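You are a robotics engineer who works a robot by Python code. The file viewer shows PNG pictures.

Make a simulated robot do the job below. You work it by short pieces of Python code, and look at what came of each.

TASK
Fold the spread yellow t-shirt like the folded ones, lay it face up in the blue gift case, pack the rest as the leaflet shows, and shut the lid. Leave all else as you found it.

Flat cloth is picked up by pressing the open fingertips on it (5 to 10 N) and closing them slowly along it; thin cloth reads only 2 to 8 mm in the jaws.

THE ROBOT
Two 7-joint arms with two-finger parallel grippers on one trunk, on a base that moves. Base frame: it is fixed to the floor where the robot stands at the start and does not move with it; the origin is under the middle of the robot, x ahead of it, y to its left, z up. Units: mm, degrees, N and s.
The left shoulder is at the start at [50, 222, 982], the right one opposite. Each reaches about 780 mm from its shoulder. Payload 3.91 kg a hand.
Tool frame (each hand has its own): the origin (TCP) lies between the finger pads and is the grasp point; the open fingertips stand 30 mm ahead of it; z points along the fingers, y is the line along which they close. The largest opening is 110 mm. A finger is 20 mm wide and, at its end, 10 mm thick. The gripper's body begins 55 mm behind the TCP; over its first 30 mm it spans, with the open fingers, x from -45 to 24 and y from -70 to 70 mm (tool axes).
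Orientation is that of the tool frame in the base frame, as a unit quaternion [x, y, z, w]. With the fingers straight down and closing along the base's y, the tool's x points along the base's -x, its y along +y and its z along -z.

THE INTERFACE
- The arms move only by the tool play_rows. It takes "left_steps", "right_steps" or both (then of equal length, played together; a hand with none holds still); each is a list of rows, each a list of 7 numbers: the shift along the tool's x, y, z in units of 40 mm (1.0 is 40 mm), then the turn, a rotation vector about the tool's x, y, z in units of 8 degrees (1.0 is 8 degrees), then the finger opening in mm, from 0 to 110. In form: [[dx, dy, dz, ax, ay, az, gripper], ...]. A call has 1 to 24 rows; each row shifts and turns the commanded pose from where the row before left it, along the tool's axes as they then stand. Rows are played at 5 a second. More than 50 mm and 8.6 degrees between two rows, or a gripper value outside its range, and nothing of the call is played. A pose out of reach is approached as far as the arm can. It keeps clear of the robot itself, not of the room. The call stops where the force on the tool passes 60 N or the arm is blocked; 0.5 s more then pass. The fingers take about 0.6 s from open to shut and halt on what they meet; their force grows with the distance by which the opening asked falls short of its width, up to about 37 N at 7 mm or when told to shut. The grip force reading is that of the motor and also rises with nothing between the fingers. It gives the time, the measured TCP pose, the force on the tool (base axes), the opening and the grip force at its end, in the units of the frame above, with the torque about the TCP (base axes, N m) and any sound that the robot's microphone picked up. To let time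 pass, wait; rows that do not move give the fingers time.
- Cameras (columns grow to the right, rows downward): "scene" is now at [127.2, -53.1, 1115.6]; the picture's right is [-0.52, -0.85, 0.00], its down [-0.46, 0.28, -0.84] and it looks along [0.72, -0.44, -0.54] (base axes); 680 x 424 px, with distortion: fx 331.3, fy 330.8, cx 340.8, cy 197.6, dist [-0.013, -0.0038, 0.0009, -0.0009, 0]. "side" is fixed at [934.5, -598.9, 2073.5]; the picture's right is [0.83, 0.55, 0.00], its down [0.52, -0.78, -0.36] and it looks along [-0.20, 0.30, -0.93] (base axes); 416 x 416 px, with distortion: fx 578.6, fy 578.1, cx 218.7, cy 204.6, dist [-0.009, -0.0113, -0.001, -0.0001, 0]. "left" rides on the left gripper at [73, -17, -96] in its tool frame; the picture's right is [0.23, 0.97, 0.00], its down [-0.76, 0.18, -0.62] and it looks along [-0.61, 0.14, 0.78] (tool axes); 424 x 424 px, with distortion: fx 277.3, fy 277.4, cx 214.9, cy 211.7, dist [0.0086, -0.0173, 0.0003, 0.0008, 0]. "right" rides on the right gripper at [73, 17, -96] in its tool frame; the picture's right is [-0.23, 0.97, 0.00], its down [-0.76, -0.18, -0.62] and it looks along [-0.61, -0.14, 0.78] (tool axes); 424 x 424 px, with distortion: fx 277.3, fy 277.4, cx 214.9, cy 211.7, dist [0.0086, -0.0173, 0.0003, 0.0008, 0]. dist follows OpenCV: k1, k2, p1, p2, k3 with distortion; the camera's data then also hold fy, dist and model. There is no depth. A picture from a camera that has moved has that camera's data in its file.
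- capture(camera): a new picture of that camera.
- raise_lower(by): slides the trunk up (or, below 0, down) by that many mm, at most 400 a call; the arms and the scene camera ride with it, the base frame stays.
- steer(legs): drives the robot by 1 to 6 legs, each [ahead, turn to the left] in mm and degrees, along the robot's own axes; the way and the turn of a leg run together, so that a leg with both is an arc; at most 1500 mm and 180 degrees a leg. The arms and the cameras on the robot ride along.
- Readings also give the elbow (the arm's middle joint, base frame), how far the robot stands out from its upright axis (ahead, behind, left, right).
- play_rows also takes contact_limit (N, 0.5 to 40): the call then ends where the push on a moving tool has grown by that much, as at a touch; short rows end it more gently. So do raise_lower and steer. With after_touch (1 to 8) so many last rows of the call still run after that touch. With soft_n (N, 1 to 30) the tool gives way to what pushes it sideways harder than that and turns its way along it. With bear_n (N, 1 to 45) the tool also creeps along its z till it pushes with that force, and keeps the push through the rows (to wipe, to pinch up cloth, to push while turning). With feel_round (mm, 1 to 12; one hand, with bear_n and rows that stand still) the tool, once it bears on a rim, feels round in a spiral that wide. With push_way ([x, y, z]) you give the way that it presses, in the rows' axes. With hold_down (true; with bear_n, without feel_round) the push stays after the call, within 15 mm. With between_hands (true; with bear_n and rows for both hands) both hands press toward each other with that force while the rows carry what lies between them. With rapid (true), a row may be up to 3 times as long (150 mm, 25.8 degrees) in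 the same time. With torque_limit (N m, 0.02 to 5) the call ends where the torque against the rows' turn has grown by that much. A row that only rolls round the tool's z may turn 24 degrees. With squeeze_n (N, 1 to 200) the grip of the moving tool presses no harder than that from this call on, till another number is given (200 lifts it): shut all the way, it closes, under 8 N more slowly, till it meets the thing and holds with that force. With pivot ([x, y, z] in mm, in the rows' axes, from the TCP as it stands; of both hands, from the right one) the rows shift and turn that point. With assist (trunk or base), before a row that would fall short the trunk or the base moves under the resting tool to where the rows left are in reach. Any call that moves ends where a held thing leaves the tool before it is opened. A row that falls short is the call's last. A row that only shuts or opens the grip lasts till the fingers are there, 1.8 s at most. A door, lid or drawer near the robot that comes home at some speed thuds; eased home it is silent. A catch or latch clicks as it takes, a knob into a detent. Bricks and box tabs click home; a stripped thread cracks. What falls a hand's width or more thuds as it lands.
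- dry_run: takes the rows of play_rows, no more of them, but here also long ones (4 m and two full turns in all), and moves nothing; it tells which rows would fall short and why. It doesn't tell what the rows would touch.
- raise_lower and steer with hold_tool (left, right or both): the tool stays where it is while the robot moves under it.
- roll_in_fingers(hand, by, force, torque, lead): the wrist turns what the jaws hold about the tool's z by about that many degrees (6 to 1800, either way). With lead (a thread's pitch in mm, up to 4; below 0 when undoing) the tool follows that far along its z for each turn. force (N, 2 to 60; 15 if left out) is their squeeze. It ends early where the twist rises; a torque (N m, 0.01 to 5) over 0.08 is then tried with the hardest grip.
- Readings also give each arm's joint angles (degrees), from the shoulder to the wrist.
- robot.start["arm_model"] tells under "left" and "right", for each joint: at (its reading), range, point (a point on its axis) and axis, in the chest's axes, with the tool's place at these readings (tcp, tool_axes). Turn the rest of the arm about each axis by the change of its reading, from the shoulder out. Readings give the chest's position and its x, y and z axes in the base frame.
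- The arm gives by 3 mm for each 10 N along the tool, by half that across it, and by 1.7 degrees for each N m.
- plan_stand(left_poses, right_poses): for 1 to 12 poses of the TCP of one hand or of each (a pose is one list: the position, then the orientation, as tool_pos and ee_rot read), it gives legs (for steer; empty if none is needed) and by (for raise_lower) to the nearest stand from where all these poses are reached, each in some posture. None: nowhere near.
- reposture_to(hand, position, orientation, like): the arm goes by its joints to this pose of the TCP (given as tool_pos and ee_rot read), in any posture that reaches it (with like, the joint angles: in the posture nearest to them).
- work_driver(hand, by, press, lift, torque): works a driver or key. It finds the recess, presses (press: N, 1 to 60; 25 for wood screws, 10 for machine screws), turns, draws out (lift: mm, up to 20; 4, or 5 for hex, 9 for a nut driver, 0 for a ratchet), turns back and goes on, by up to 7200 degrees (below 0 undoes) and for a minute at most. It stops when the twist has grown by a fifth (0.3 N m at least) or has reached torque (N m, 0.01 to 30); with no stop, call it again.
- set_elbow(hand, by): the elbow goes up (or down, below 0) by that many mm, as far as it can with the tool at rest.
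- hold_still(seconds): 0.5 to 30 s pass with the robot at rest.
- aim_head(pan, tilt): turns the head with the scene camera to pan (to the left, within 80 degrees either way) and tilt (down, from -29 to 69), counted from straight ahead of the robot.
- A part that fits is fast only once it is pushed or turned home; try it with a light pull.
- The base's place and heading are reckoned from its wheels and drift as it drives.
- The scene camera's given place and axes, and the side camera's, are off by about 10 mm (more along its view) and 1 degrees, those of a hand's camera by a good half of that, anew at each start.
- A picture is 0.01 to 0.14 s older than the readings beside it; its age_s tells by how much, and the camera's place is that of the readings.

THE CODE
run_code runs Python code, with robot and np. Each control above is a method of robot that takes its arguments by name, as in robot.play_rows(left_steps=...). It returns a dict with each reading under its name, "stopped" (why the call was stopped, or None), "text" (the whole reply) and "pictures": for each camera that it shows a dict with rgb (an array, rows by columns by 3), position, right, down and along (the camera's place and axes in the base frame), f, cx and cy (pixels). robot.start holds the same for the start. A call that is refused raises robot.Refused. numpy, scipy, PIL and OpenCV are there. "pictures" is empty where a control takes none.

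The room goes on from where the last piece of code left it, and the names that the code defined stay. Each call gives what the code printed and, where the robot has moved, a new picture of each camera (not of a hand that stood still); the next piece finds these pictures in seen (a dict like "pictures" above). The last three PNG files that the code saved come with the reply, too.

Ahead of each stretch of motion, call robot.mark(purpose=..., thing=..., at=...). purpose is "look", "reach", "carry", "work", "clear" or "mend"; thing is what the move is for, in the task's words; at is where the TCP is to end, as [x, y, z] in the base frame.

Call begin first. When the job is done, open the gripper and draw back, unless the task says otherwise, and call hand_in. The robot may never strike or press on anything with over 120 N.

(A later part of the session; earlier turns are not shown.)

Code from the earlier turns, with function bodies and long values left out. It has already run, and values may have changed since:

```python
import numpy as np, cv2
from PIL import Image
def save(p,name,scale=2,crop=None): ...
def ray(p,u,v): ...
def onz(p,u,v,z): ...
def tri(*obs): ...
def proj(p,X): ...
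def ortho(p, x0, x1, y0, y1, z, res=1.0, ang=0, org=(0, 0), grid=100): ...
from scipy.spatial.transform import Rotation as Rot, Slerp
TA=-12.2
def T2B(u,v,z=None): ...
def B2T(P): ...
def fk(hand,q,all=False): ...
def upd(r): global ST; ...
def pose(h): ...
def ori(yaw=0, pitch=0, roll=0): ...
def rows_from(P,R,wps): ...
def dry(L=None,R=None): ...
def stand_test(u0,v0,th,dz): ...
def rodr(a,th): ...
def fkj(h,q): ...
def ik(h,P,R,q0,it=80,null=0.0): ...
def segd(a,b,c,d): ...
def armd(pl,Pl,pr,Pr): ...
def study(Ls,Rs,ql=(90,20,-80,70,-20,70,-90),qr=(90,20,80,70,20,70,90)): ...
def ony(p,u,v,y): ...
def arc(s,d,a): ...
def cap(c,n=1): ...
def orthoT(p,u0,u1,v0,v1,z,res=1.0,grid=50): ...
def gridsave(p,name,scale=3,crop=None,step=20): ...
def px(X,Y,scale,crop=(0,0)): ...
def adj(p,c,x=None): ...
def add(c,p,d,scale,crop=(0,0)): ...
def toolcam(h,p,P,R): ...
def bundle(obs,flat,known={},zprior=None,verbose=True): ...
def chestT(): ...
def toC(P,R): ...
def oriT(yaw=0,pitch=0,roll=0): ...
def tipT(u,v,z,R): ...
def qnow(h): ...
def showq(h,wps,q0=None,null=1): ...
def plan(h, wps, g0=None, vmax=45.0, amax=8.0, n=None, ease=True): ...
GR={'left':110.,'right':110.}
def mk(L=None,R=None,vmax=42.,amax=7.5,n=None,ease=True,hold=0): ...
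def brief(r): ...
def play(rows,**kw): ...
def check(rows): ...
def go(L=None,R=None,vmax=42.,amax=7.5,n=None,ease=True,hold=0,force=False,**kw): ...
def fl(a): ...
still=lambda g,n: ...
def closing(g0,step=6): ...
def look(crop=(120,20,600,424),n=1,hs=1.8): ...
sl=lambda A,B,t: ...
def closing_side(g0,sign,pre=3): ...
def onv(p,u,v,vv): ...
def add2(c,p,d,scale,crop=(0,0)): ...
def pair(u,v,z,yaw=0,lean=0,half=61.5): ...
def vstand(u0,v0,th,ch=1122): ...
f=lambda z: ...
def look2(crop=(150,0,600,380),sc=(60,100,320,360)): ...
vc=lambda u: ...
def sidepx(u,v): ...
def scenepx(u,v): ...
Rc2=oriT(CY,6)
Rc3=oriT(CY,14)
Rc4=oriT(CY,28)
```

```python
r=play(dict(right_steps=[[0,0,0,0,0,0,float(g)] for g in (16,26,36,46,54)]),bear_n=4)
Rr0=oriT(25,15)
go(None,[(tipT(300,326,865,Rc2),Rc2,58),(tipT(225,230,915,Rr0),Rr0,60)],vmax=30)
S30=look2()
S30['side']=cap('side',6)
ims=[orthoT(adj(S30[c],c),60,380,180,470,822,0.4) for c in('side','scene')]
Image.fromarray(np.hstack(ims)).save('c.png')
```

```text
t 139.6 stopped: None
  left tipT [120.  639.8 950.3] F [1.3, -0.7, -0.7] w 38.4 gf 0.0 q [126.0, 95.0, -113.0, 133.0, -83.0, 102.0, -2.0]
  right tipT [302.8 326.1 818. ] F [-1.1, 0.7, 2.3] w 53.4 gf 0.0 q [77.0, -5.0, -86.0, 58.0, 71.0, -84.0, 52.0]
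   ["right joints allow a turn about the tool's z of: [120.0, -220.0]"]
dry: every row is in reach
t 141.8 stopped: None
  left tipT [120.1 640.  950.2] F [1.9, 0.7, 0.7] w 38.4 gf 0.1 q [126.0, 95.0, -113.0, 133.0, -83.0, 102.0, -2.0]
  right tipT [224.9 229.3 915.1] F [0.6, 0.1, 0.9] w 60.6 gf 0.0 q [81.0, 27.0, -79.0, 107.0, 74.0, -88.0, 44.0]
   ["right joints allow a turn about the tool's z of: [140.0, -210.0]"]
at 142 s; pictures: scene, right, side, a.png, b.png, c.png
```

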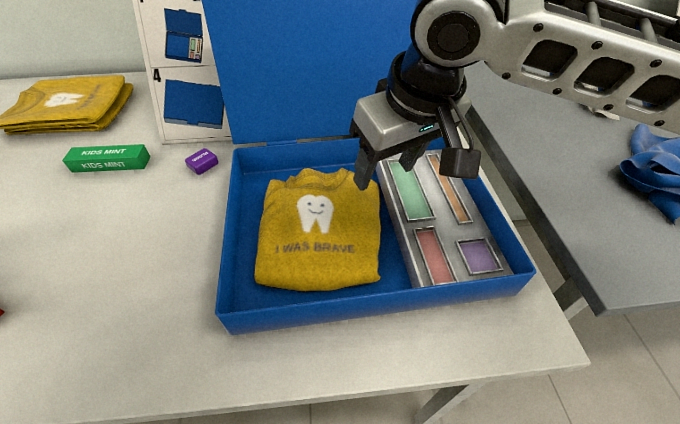

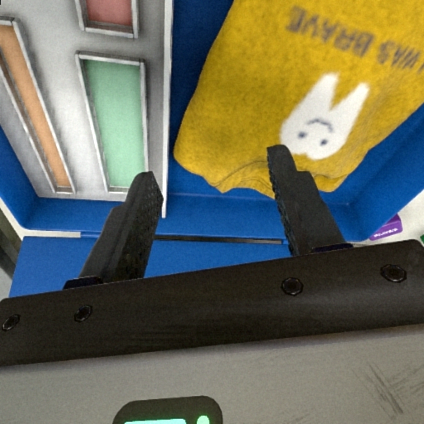

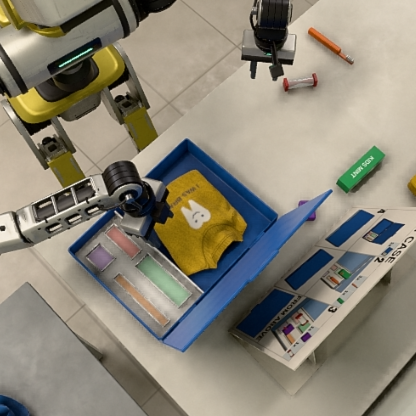

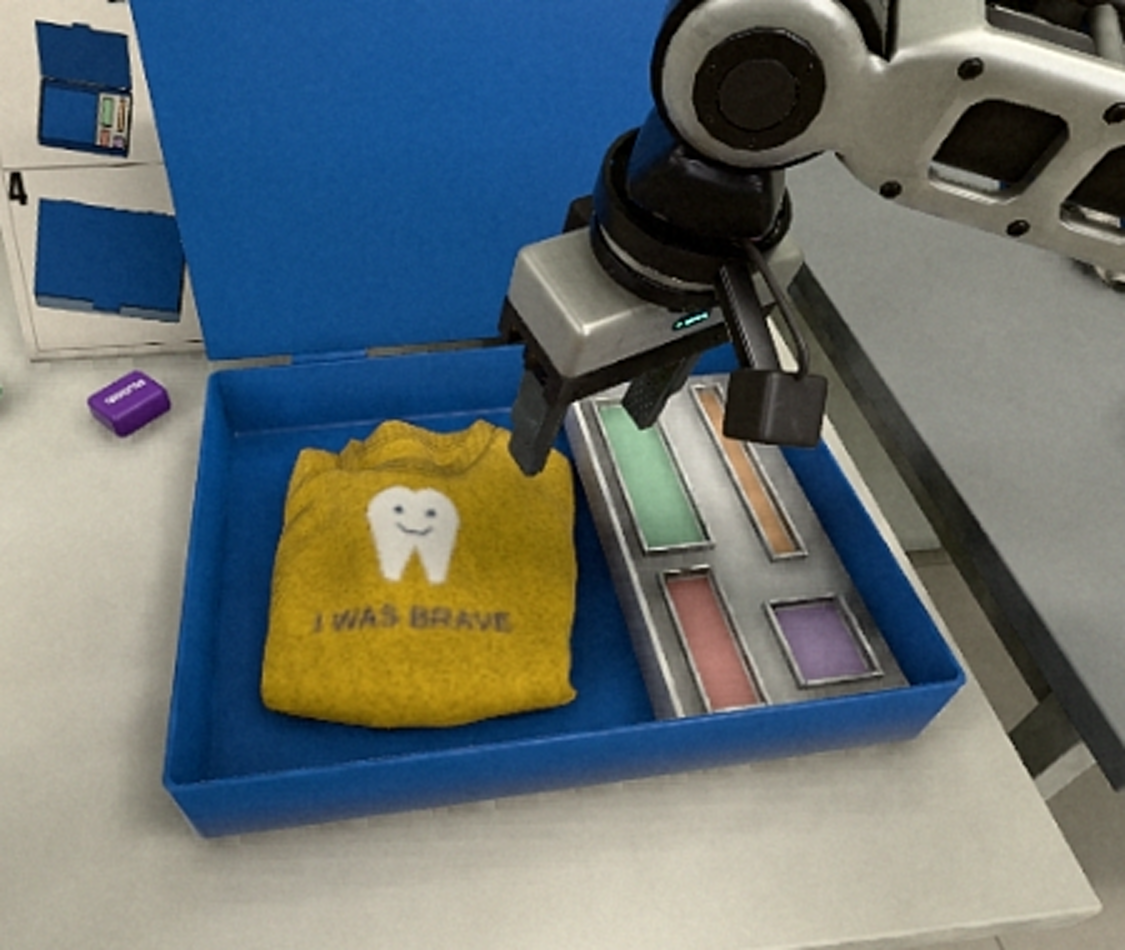

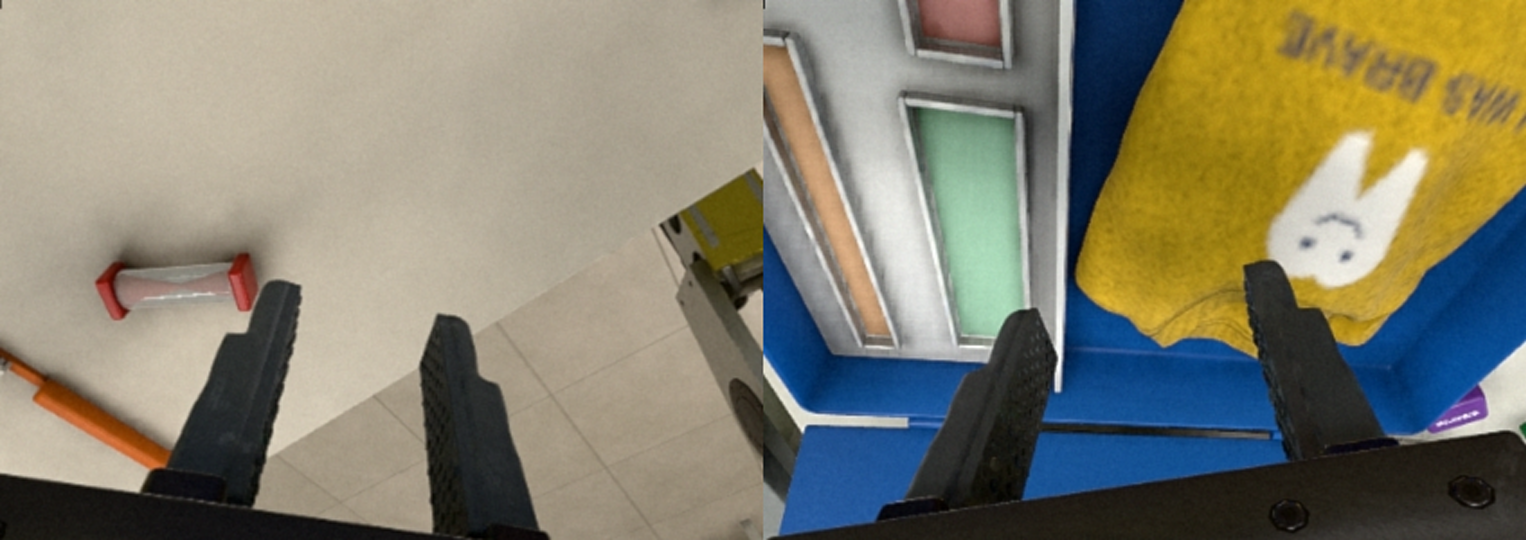

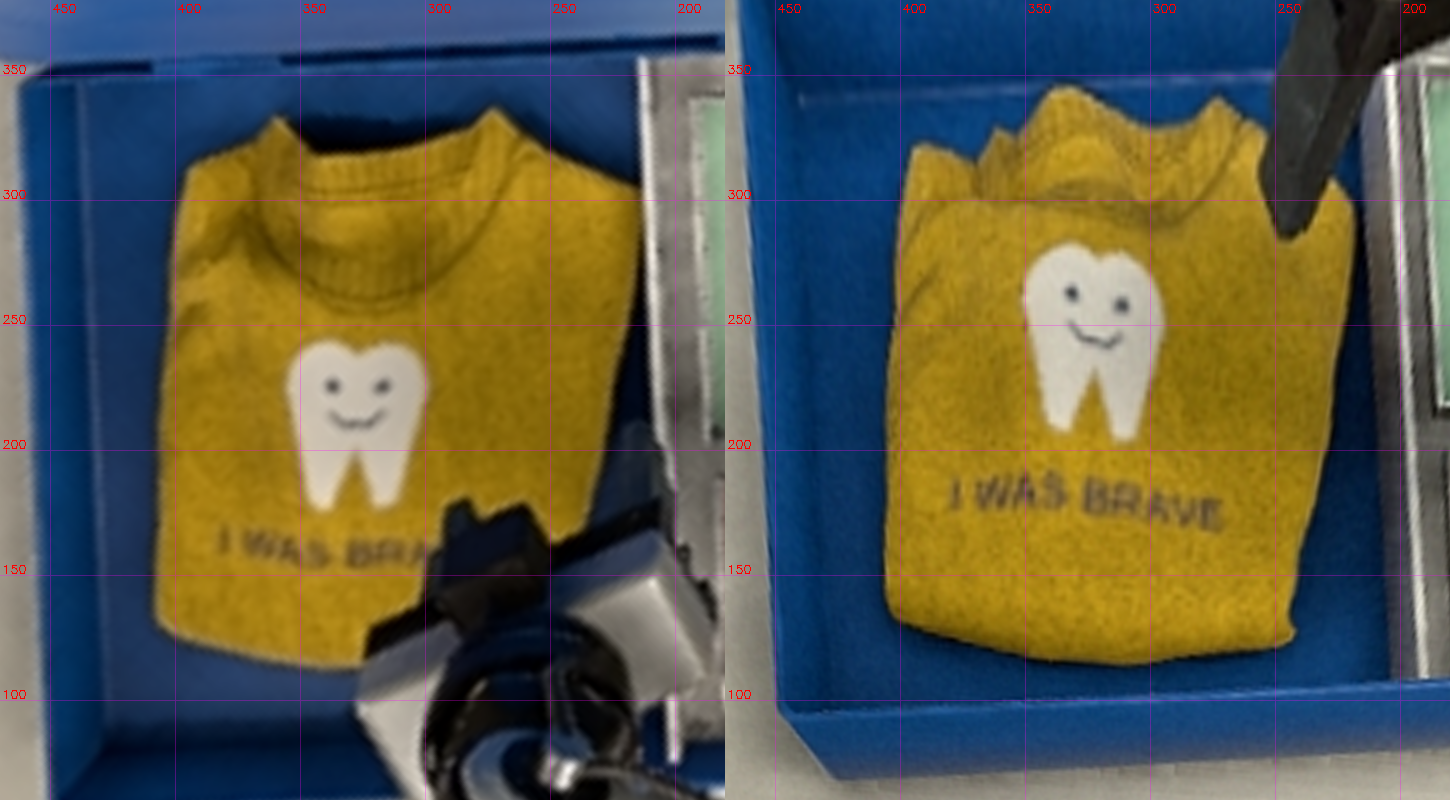

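```python
ps,pr,pd=[adj(S30[c],c) for c in('scene','right','side')]
def opx(p,X_,Y_,z=822,x0=0): return proj(p,T2B(380-Y_*0.4,470-(X_-x0)*0.4,z))[0]
for n,(a,b) in dict(eyeL=((333,386),(1071,293)),eyeR=((384,386),(1122,305)),rootL=((320,511),(1061,433)),rootR=((385,510),(1125,441)),neckL=((278,117),(996,128)),neckR=((495,109),(1218,98)),shL=((188,168),(914,146)),I=((222,543),(955,495)),collar=((355,152),(1066,87))).items():
    x,e=tri((pd,*opx(pd,*a)),(ps,*opx(ps,*b,x0=725)));print(n,B2T(x),e)
save(S30['side'],'a.png',10,(140,160,260,285))
save(cap('scene',4),'b.png',8,(240,150,400,300))
```

```text
eyeL [234.5 329.6 853.8] [0.6, 0.6]
eyeR [233.5 310.7 849.9] [0.7, 0.7]
rootL [185.  334.3 851.7] [0.3, 0.3]
rootR [184.4 310.1 848.3] [0.1, 0.1]
neckL [332.5 360.9 818.1] [1.2, 1.2]
neckR [337.2 272.3 825.1] [0.9, 0.9]
shL [314.3 392.8 829.1] [0.1, 0.1]
I [169.1 375.3 841.3] [0.4, 0.4]
collar [323.4 328.2 840.5] [4.6, 4.6]
at 142 s; pictures: a.png, b.png
```

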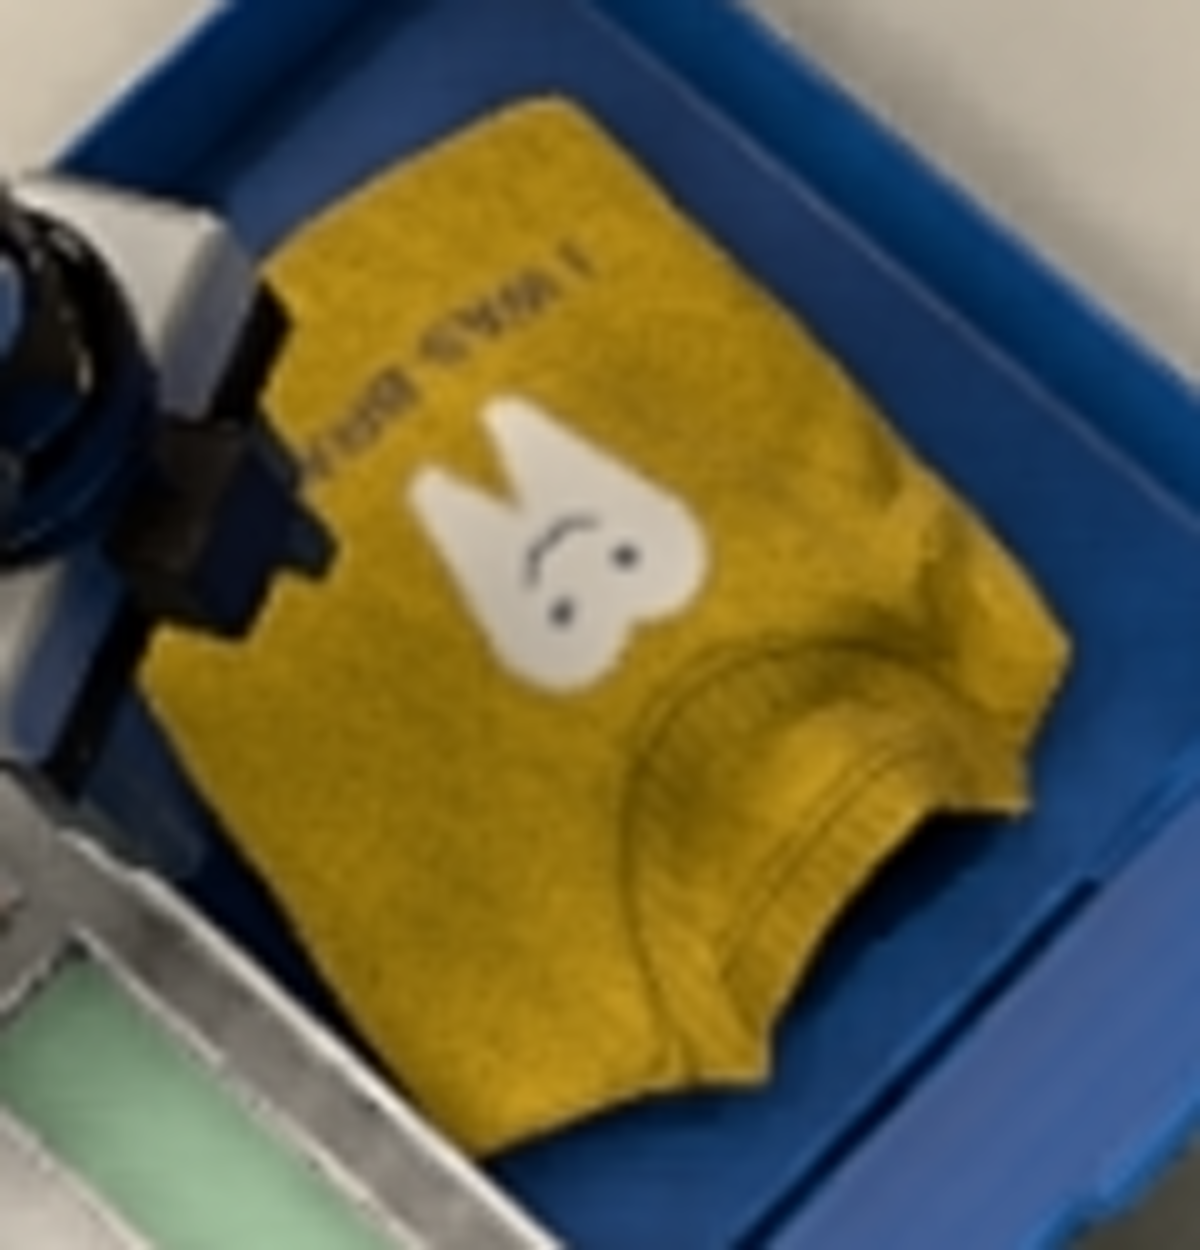

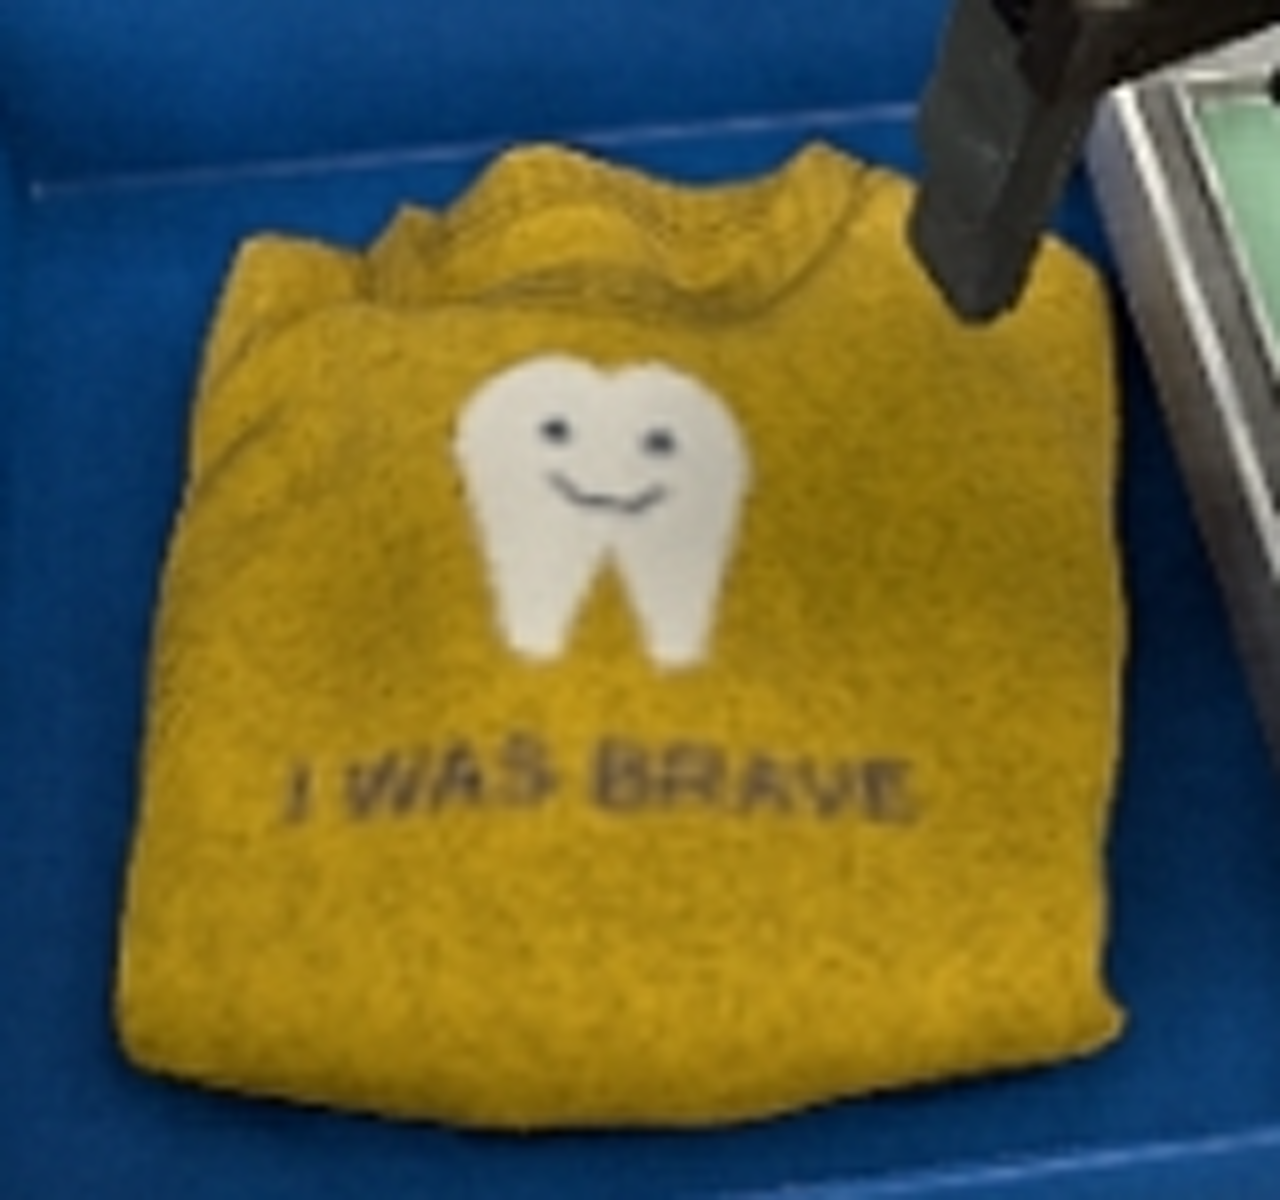

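```python
def pair2(u,v,z,yaw=0,lean=0,half=33,tl=22,tr=32):
    G=Rot.from_euler('z',TA+yaw,degrees=True)*Rot.from_euler('y',-lean,degrees=True)
    c=T2B(u,v,z);out=[]
    for s,pt in((1,-tl),(-1,tr)):
        R=G*ori(90,pt);out.append((c+G.apply([0,s*half,0])-R.apply([0,0,30]),R))
    return out
robot.mark(purpose="mend", thing="folded yellow t-shirt, hem rolled under", at=fl(pair2(162,324,818)[1][0]))
A=pair2(162,324,905,0,0,70,18,26);B=pair2(162,324,865,0,0,35);C_=pair2(162,324,821,0,0,35)
rows=mk([(*A[0],60),(*B[0],66),(*C_[0],66)],[(*A[1],64),(*B[1],66),(*C_[1],66)],vmax=28);check(rows);print(len(rows['left_steps']))
showq('left',[A[0],B[0],C_[0]]);showq('right',[A[1],B[1],C_[1]])
```

```text
dry: every row is in reach
15
left [ 357.  130. -186.] [ 90.  55. -91. 126. -88.  72. -10.] 0.0 elbow [237. 454.  -1.]
left [ 362.   97. -227.] [ 78.  50. -87. 124. -97.  68.  -8.] 0.0 elbow [251. 438. -43.]
left [ 362.   97. -271.] [  69.   49.  -86.  122. -104.   65.  -10.] 0.0 elbow [245. 435. -74.]
right [ 382.  -31. -187.] [ 77.  36. -79. 112.  93. -74. -26.] 0.0 elbow [ 296. -383.  -50.]
right [ 377.    1. -229.] [ 68.  33. -77. 110.  87. -67. -27.] 0.0 elbow [ 293. -369.  -93.]
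right [ 377.    1. -273.] [ 61.  32. -77. 107.  82. -66. -31.] 0.0 elbow [ 281. -365. -123.]
at 142 s; pictures: scene, side
```

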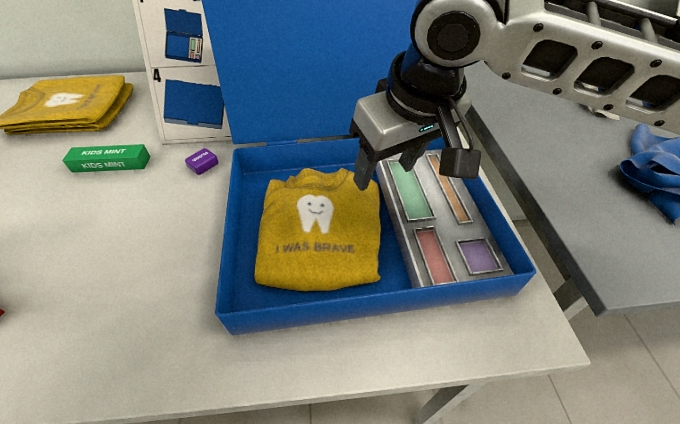

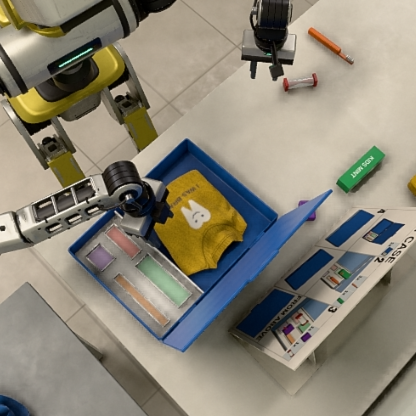

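```python
A=pair2(158,324,905,0,0,70,18,26);B=pair2(158,324,865,0,0,35);C_=pair2(158,324,826,0,0,35)
r=go([(*A[0],54),(*B[0],56),(*C_[0],56)],[(*A[1],58),(*B[1],56),(*C_[1],56)],vmax=28)
if r and not r['stopped']:
    r=play(dict(left_steps=still(56,5),right_steps=still(56,5)),bear_n=8)
S31=look2()
```

```text
dry: every row is in reach
t 145.7 stopped: None
  left tipT [158.6 359.5 825. ] F [0.0, -3.4, 1.5] w 54.6 gf 0.0 q [97.0, 46.0, -117.0, 123.0, -97.0, 47.0, -4.0]
  right tipT [158.3 289.1 825.4] F [0.9, 1.6, 0.4] w 55.5 gf 0.2 q [63.0, 33.0, -79.0, 108.0, 83.0, -65.0, -30.0]
   ["left joints allow a turn about the tool's z of: [160.0, -180.0]", "right joints allow a turn about the tool's z of: [200.0, -140.0]"]
t 147.2 stopped: None
  left tipT [158.5 356.1 816.2] F [-0.2, 0.5, 5.5] w 54.6 gf 0.1 q [95.0, 45.0, -118.0, 122.0, -99.0, 46.0, -3.0]
  right tipT [158.3 295.7 817.9] F [-0.2, -0.8, 4.3] w 55.5 gf 0.3 q [62.0, 32.0, -79.0, 107.0, 81.0, -64.0, -29.0]
   ["left joints allow a turn about the tool's z of: [170.0, -180.0]", "right joints allow a turn about the tool's z of: [230.0, -140.0]"]
at 147 s; pictures: scene, right, left, side, a.png, b.png, c.png
```

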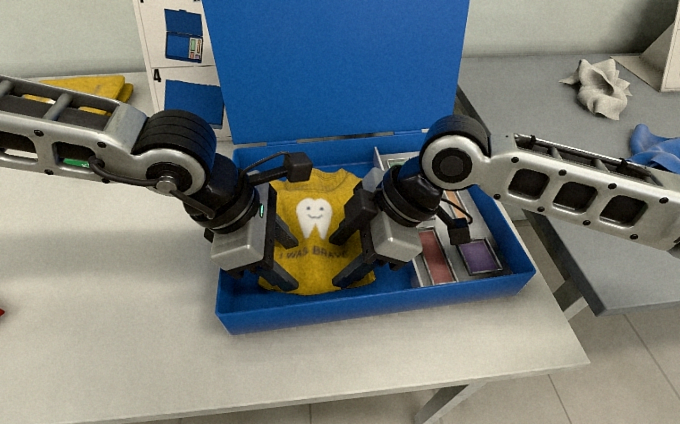

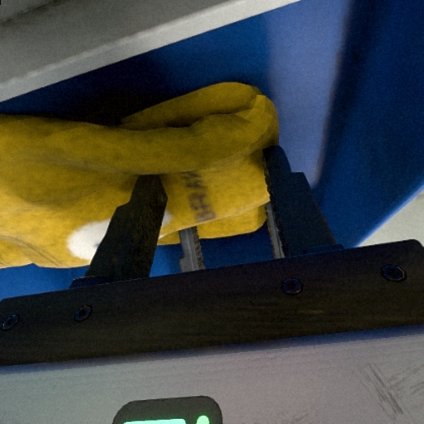

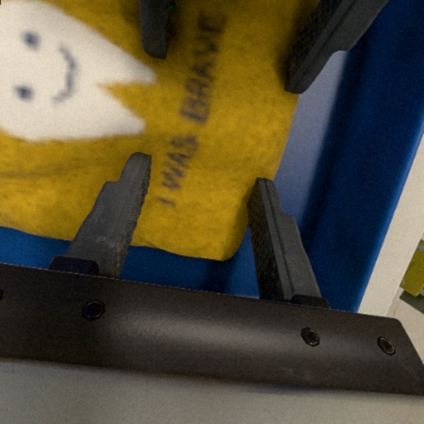

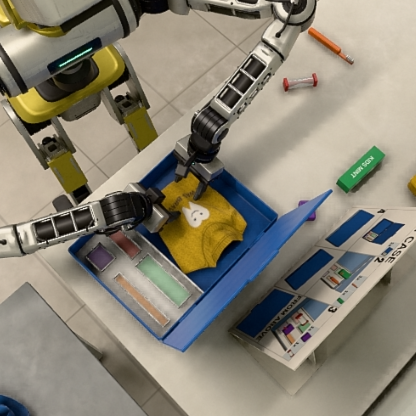

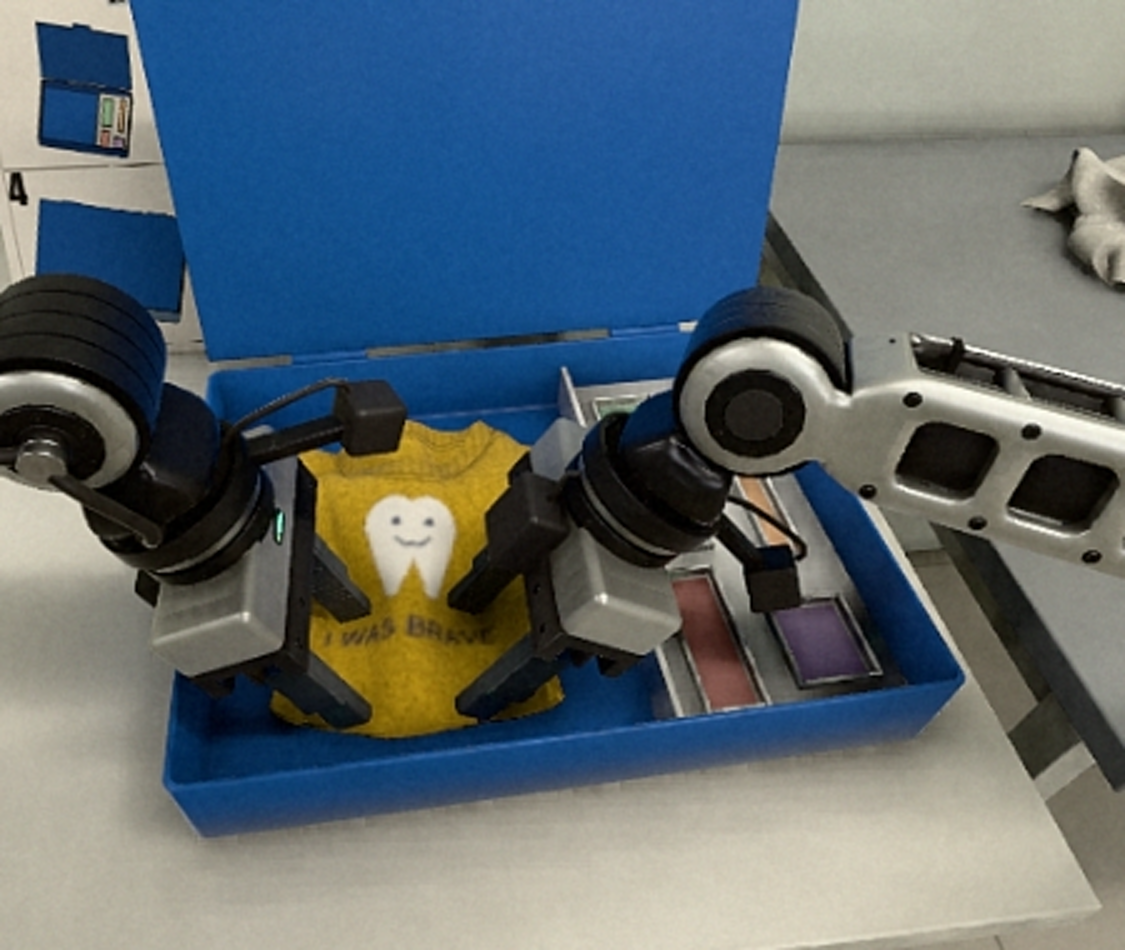

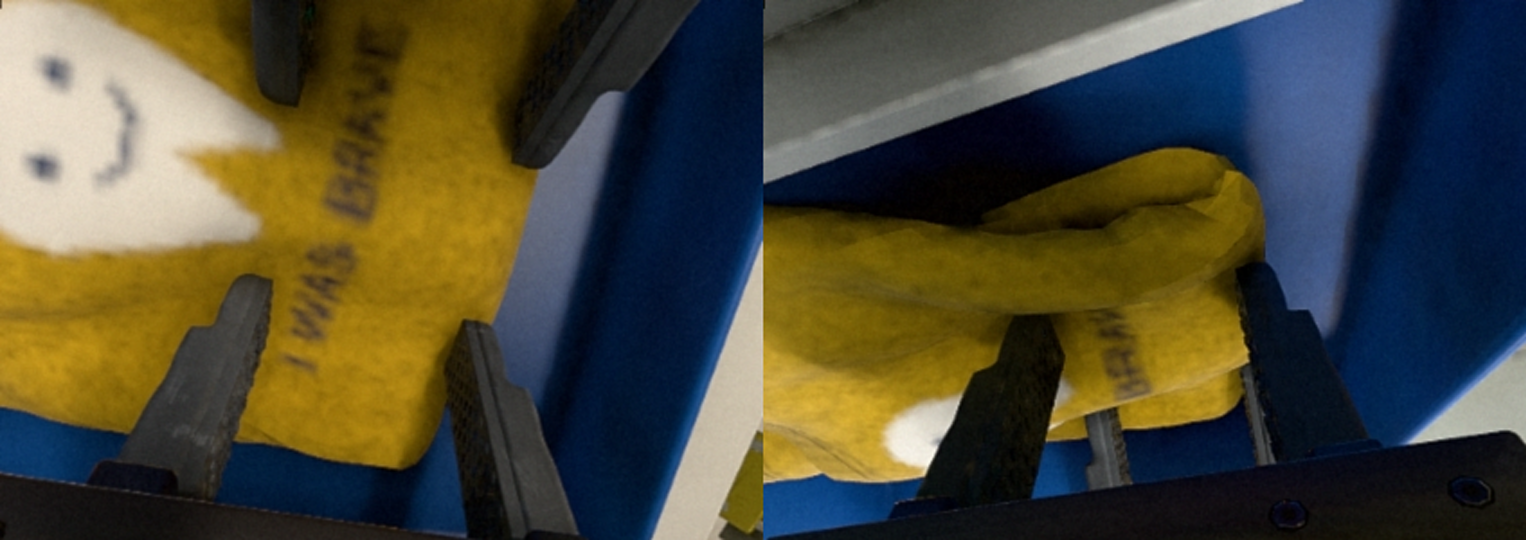

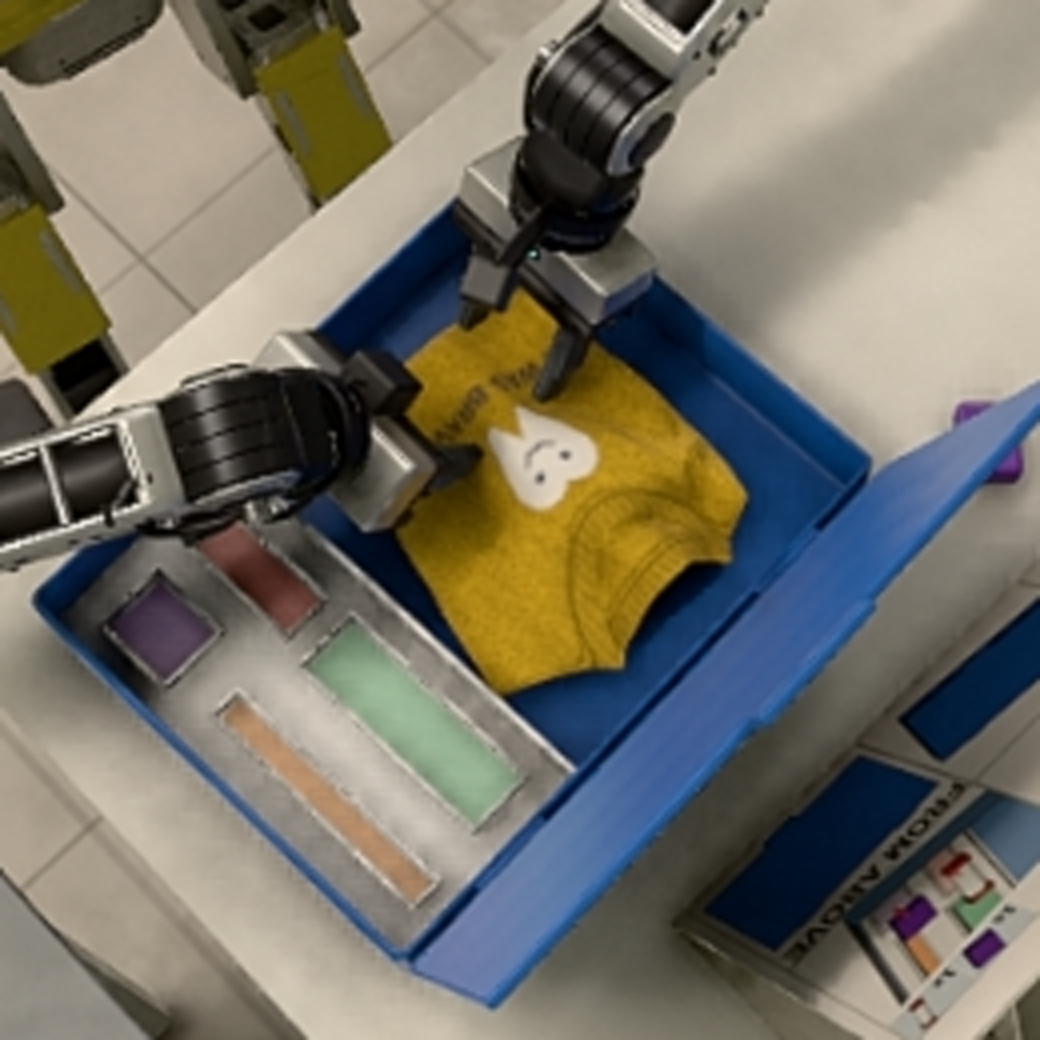

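```python
print(GR)
look2()
```

```text
{'left': 56.0, 'right': 56.0}
at 147 s; pictures: a.png, b.png, c.png
```

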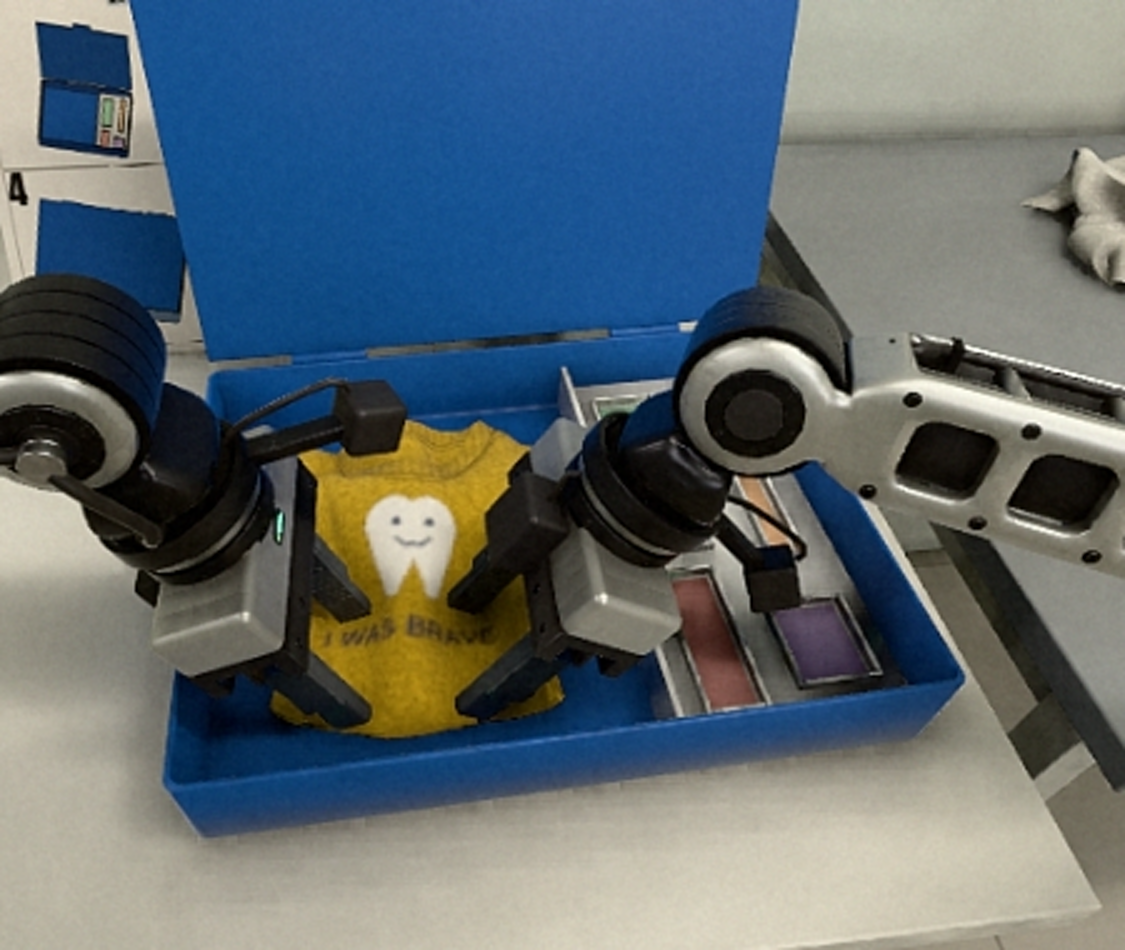

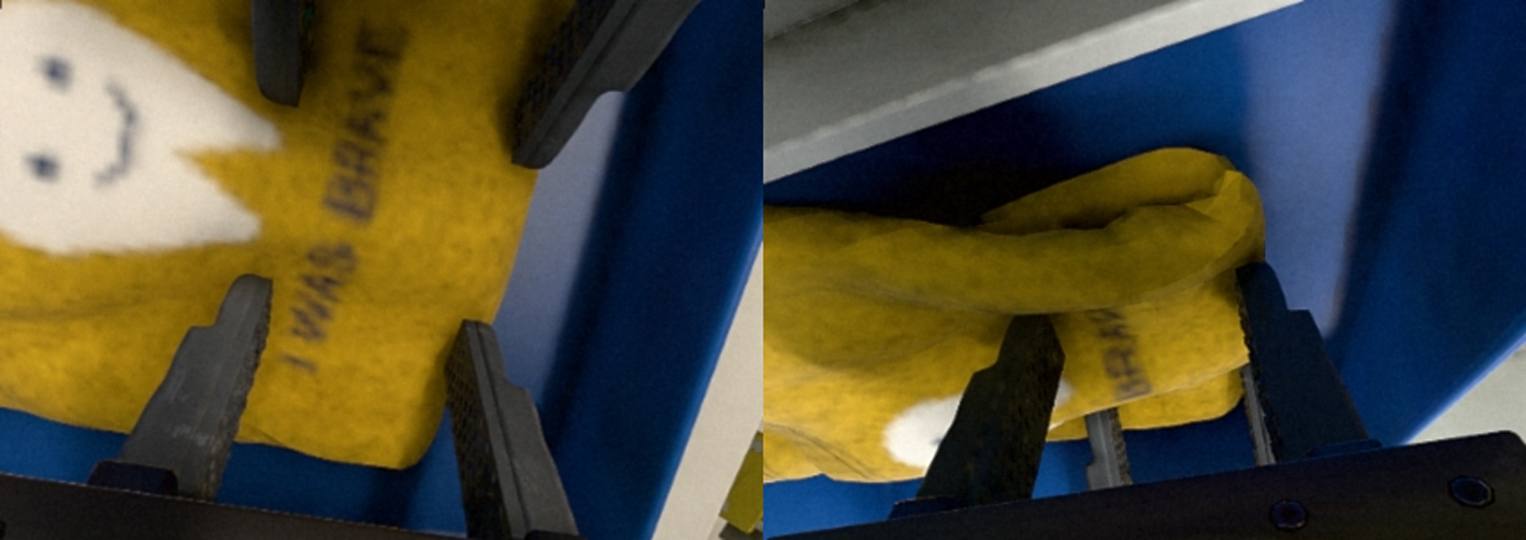

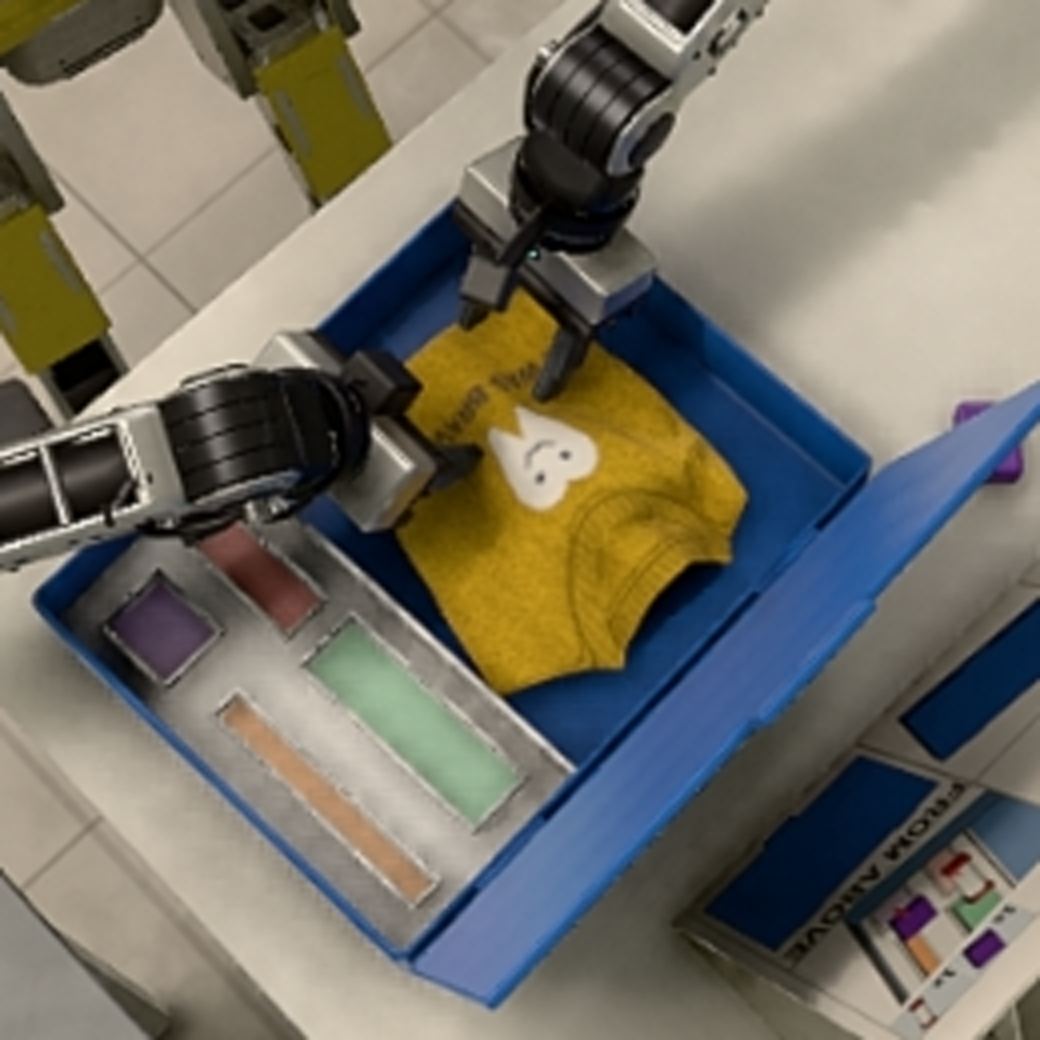

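```python
robot.mark(purpose='mend',thing='yellow t-shirt',at=list(map(float,pose('left')[0])))
c=closing(56,6)
r=play({'left_steps':c,'right_steps':c},bear_n=8)
for h in('left','right'):
    P,R=pose(h);print(h,B2T(P+R.apply([0,0,30])).round(1))
S=look2()
```

```text
t 151.1 stopped: None
  left tipT [158.8 354.  815.8] F [0.6, -1.7, 8.6] w 9.0 gf 36.8 q [95.0, 44.0, -117.0, 122.0, -98.0, 46.0, -4.0]
  right tipT [158.7 297.6 817.2] F [-0.8, -2.0, 9.9] w 9.3 gf 36.9 q [62.0, 32.0, -79.0, 107.0, 81.0, -64.0, -30.0]
   ["left joints allow a turn about the tool's z of: [170.0, -180.0]", "right joints allow a turn about the tool's z of: [230.0, -140.0]"]
left [158.8 354.  815.8]
right [158.7 297.6 817.2]
at 151 s; pictures: scene, right, left, side, a.png, b.png, c.png
```

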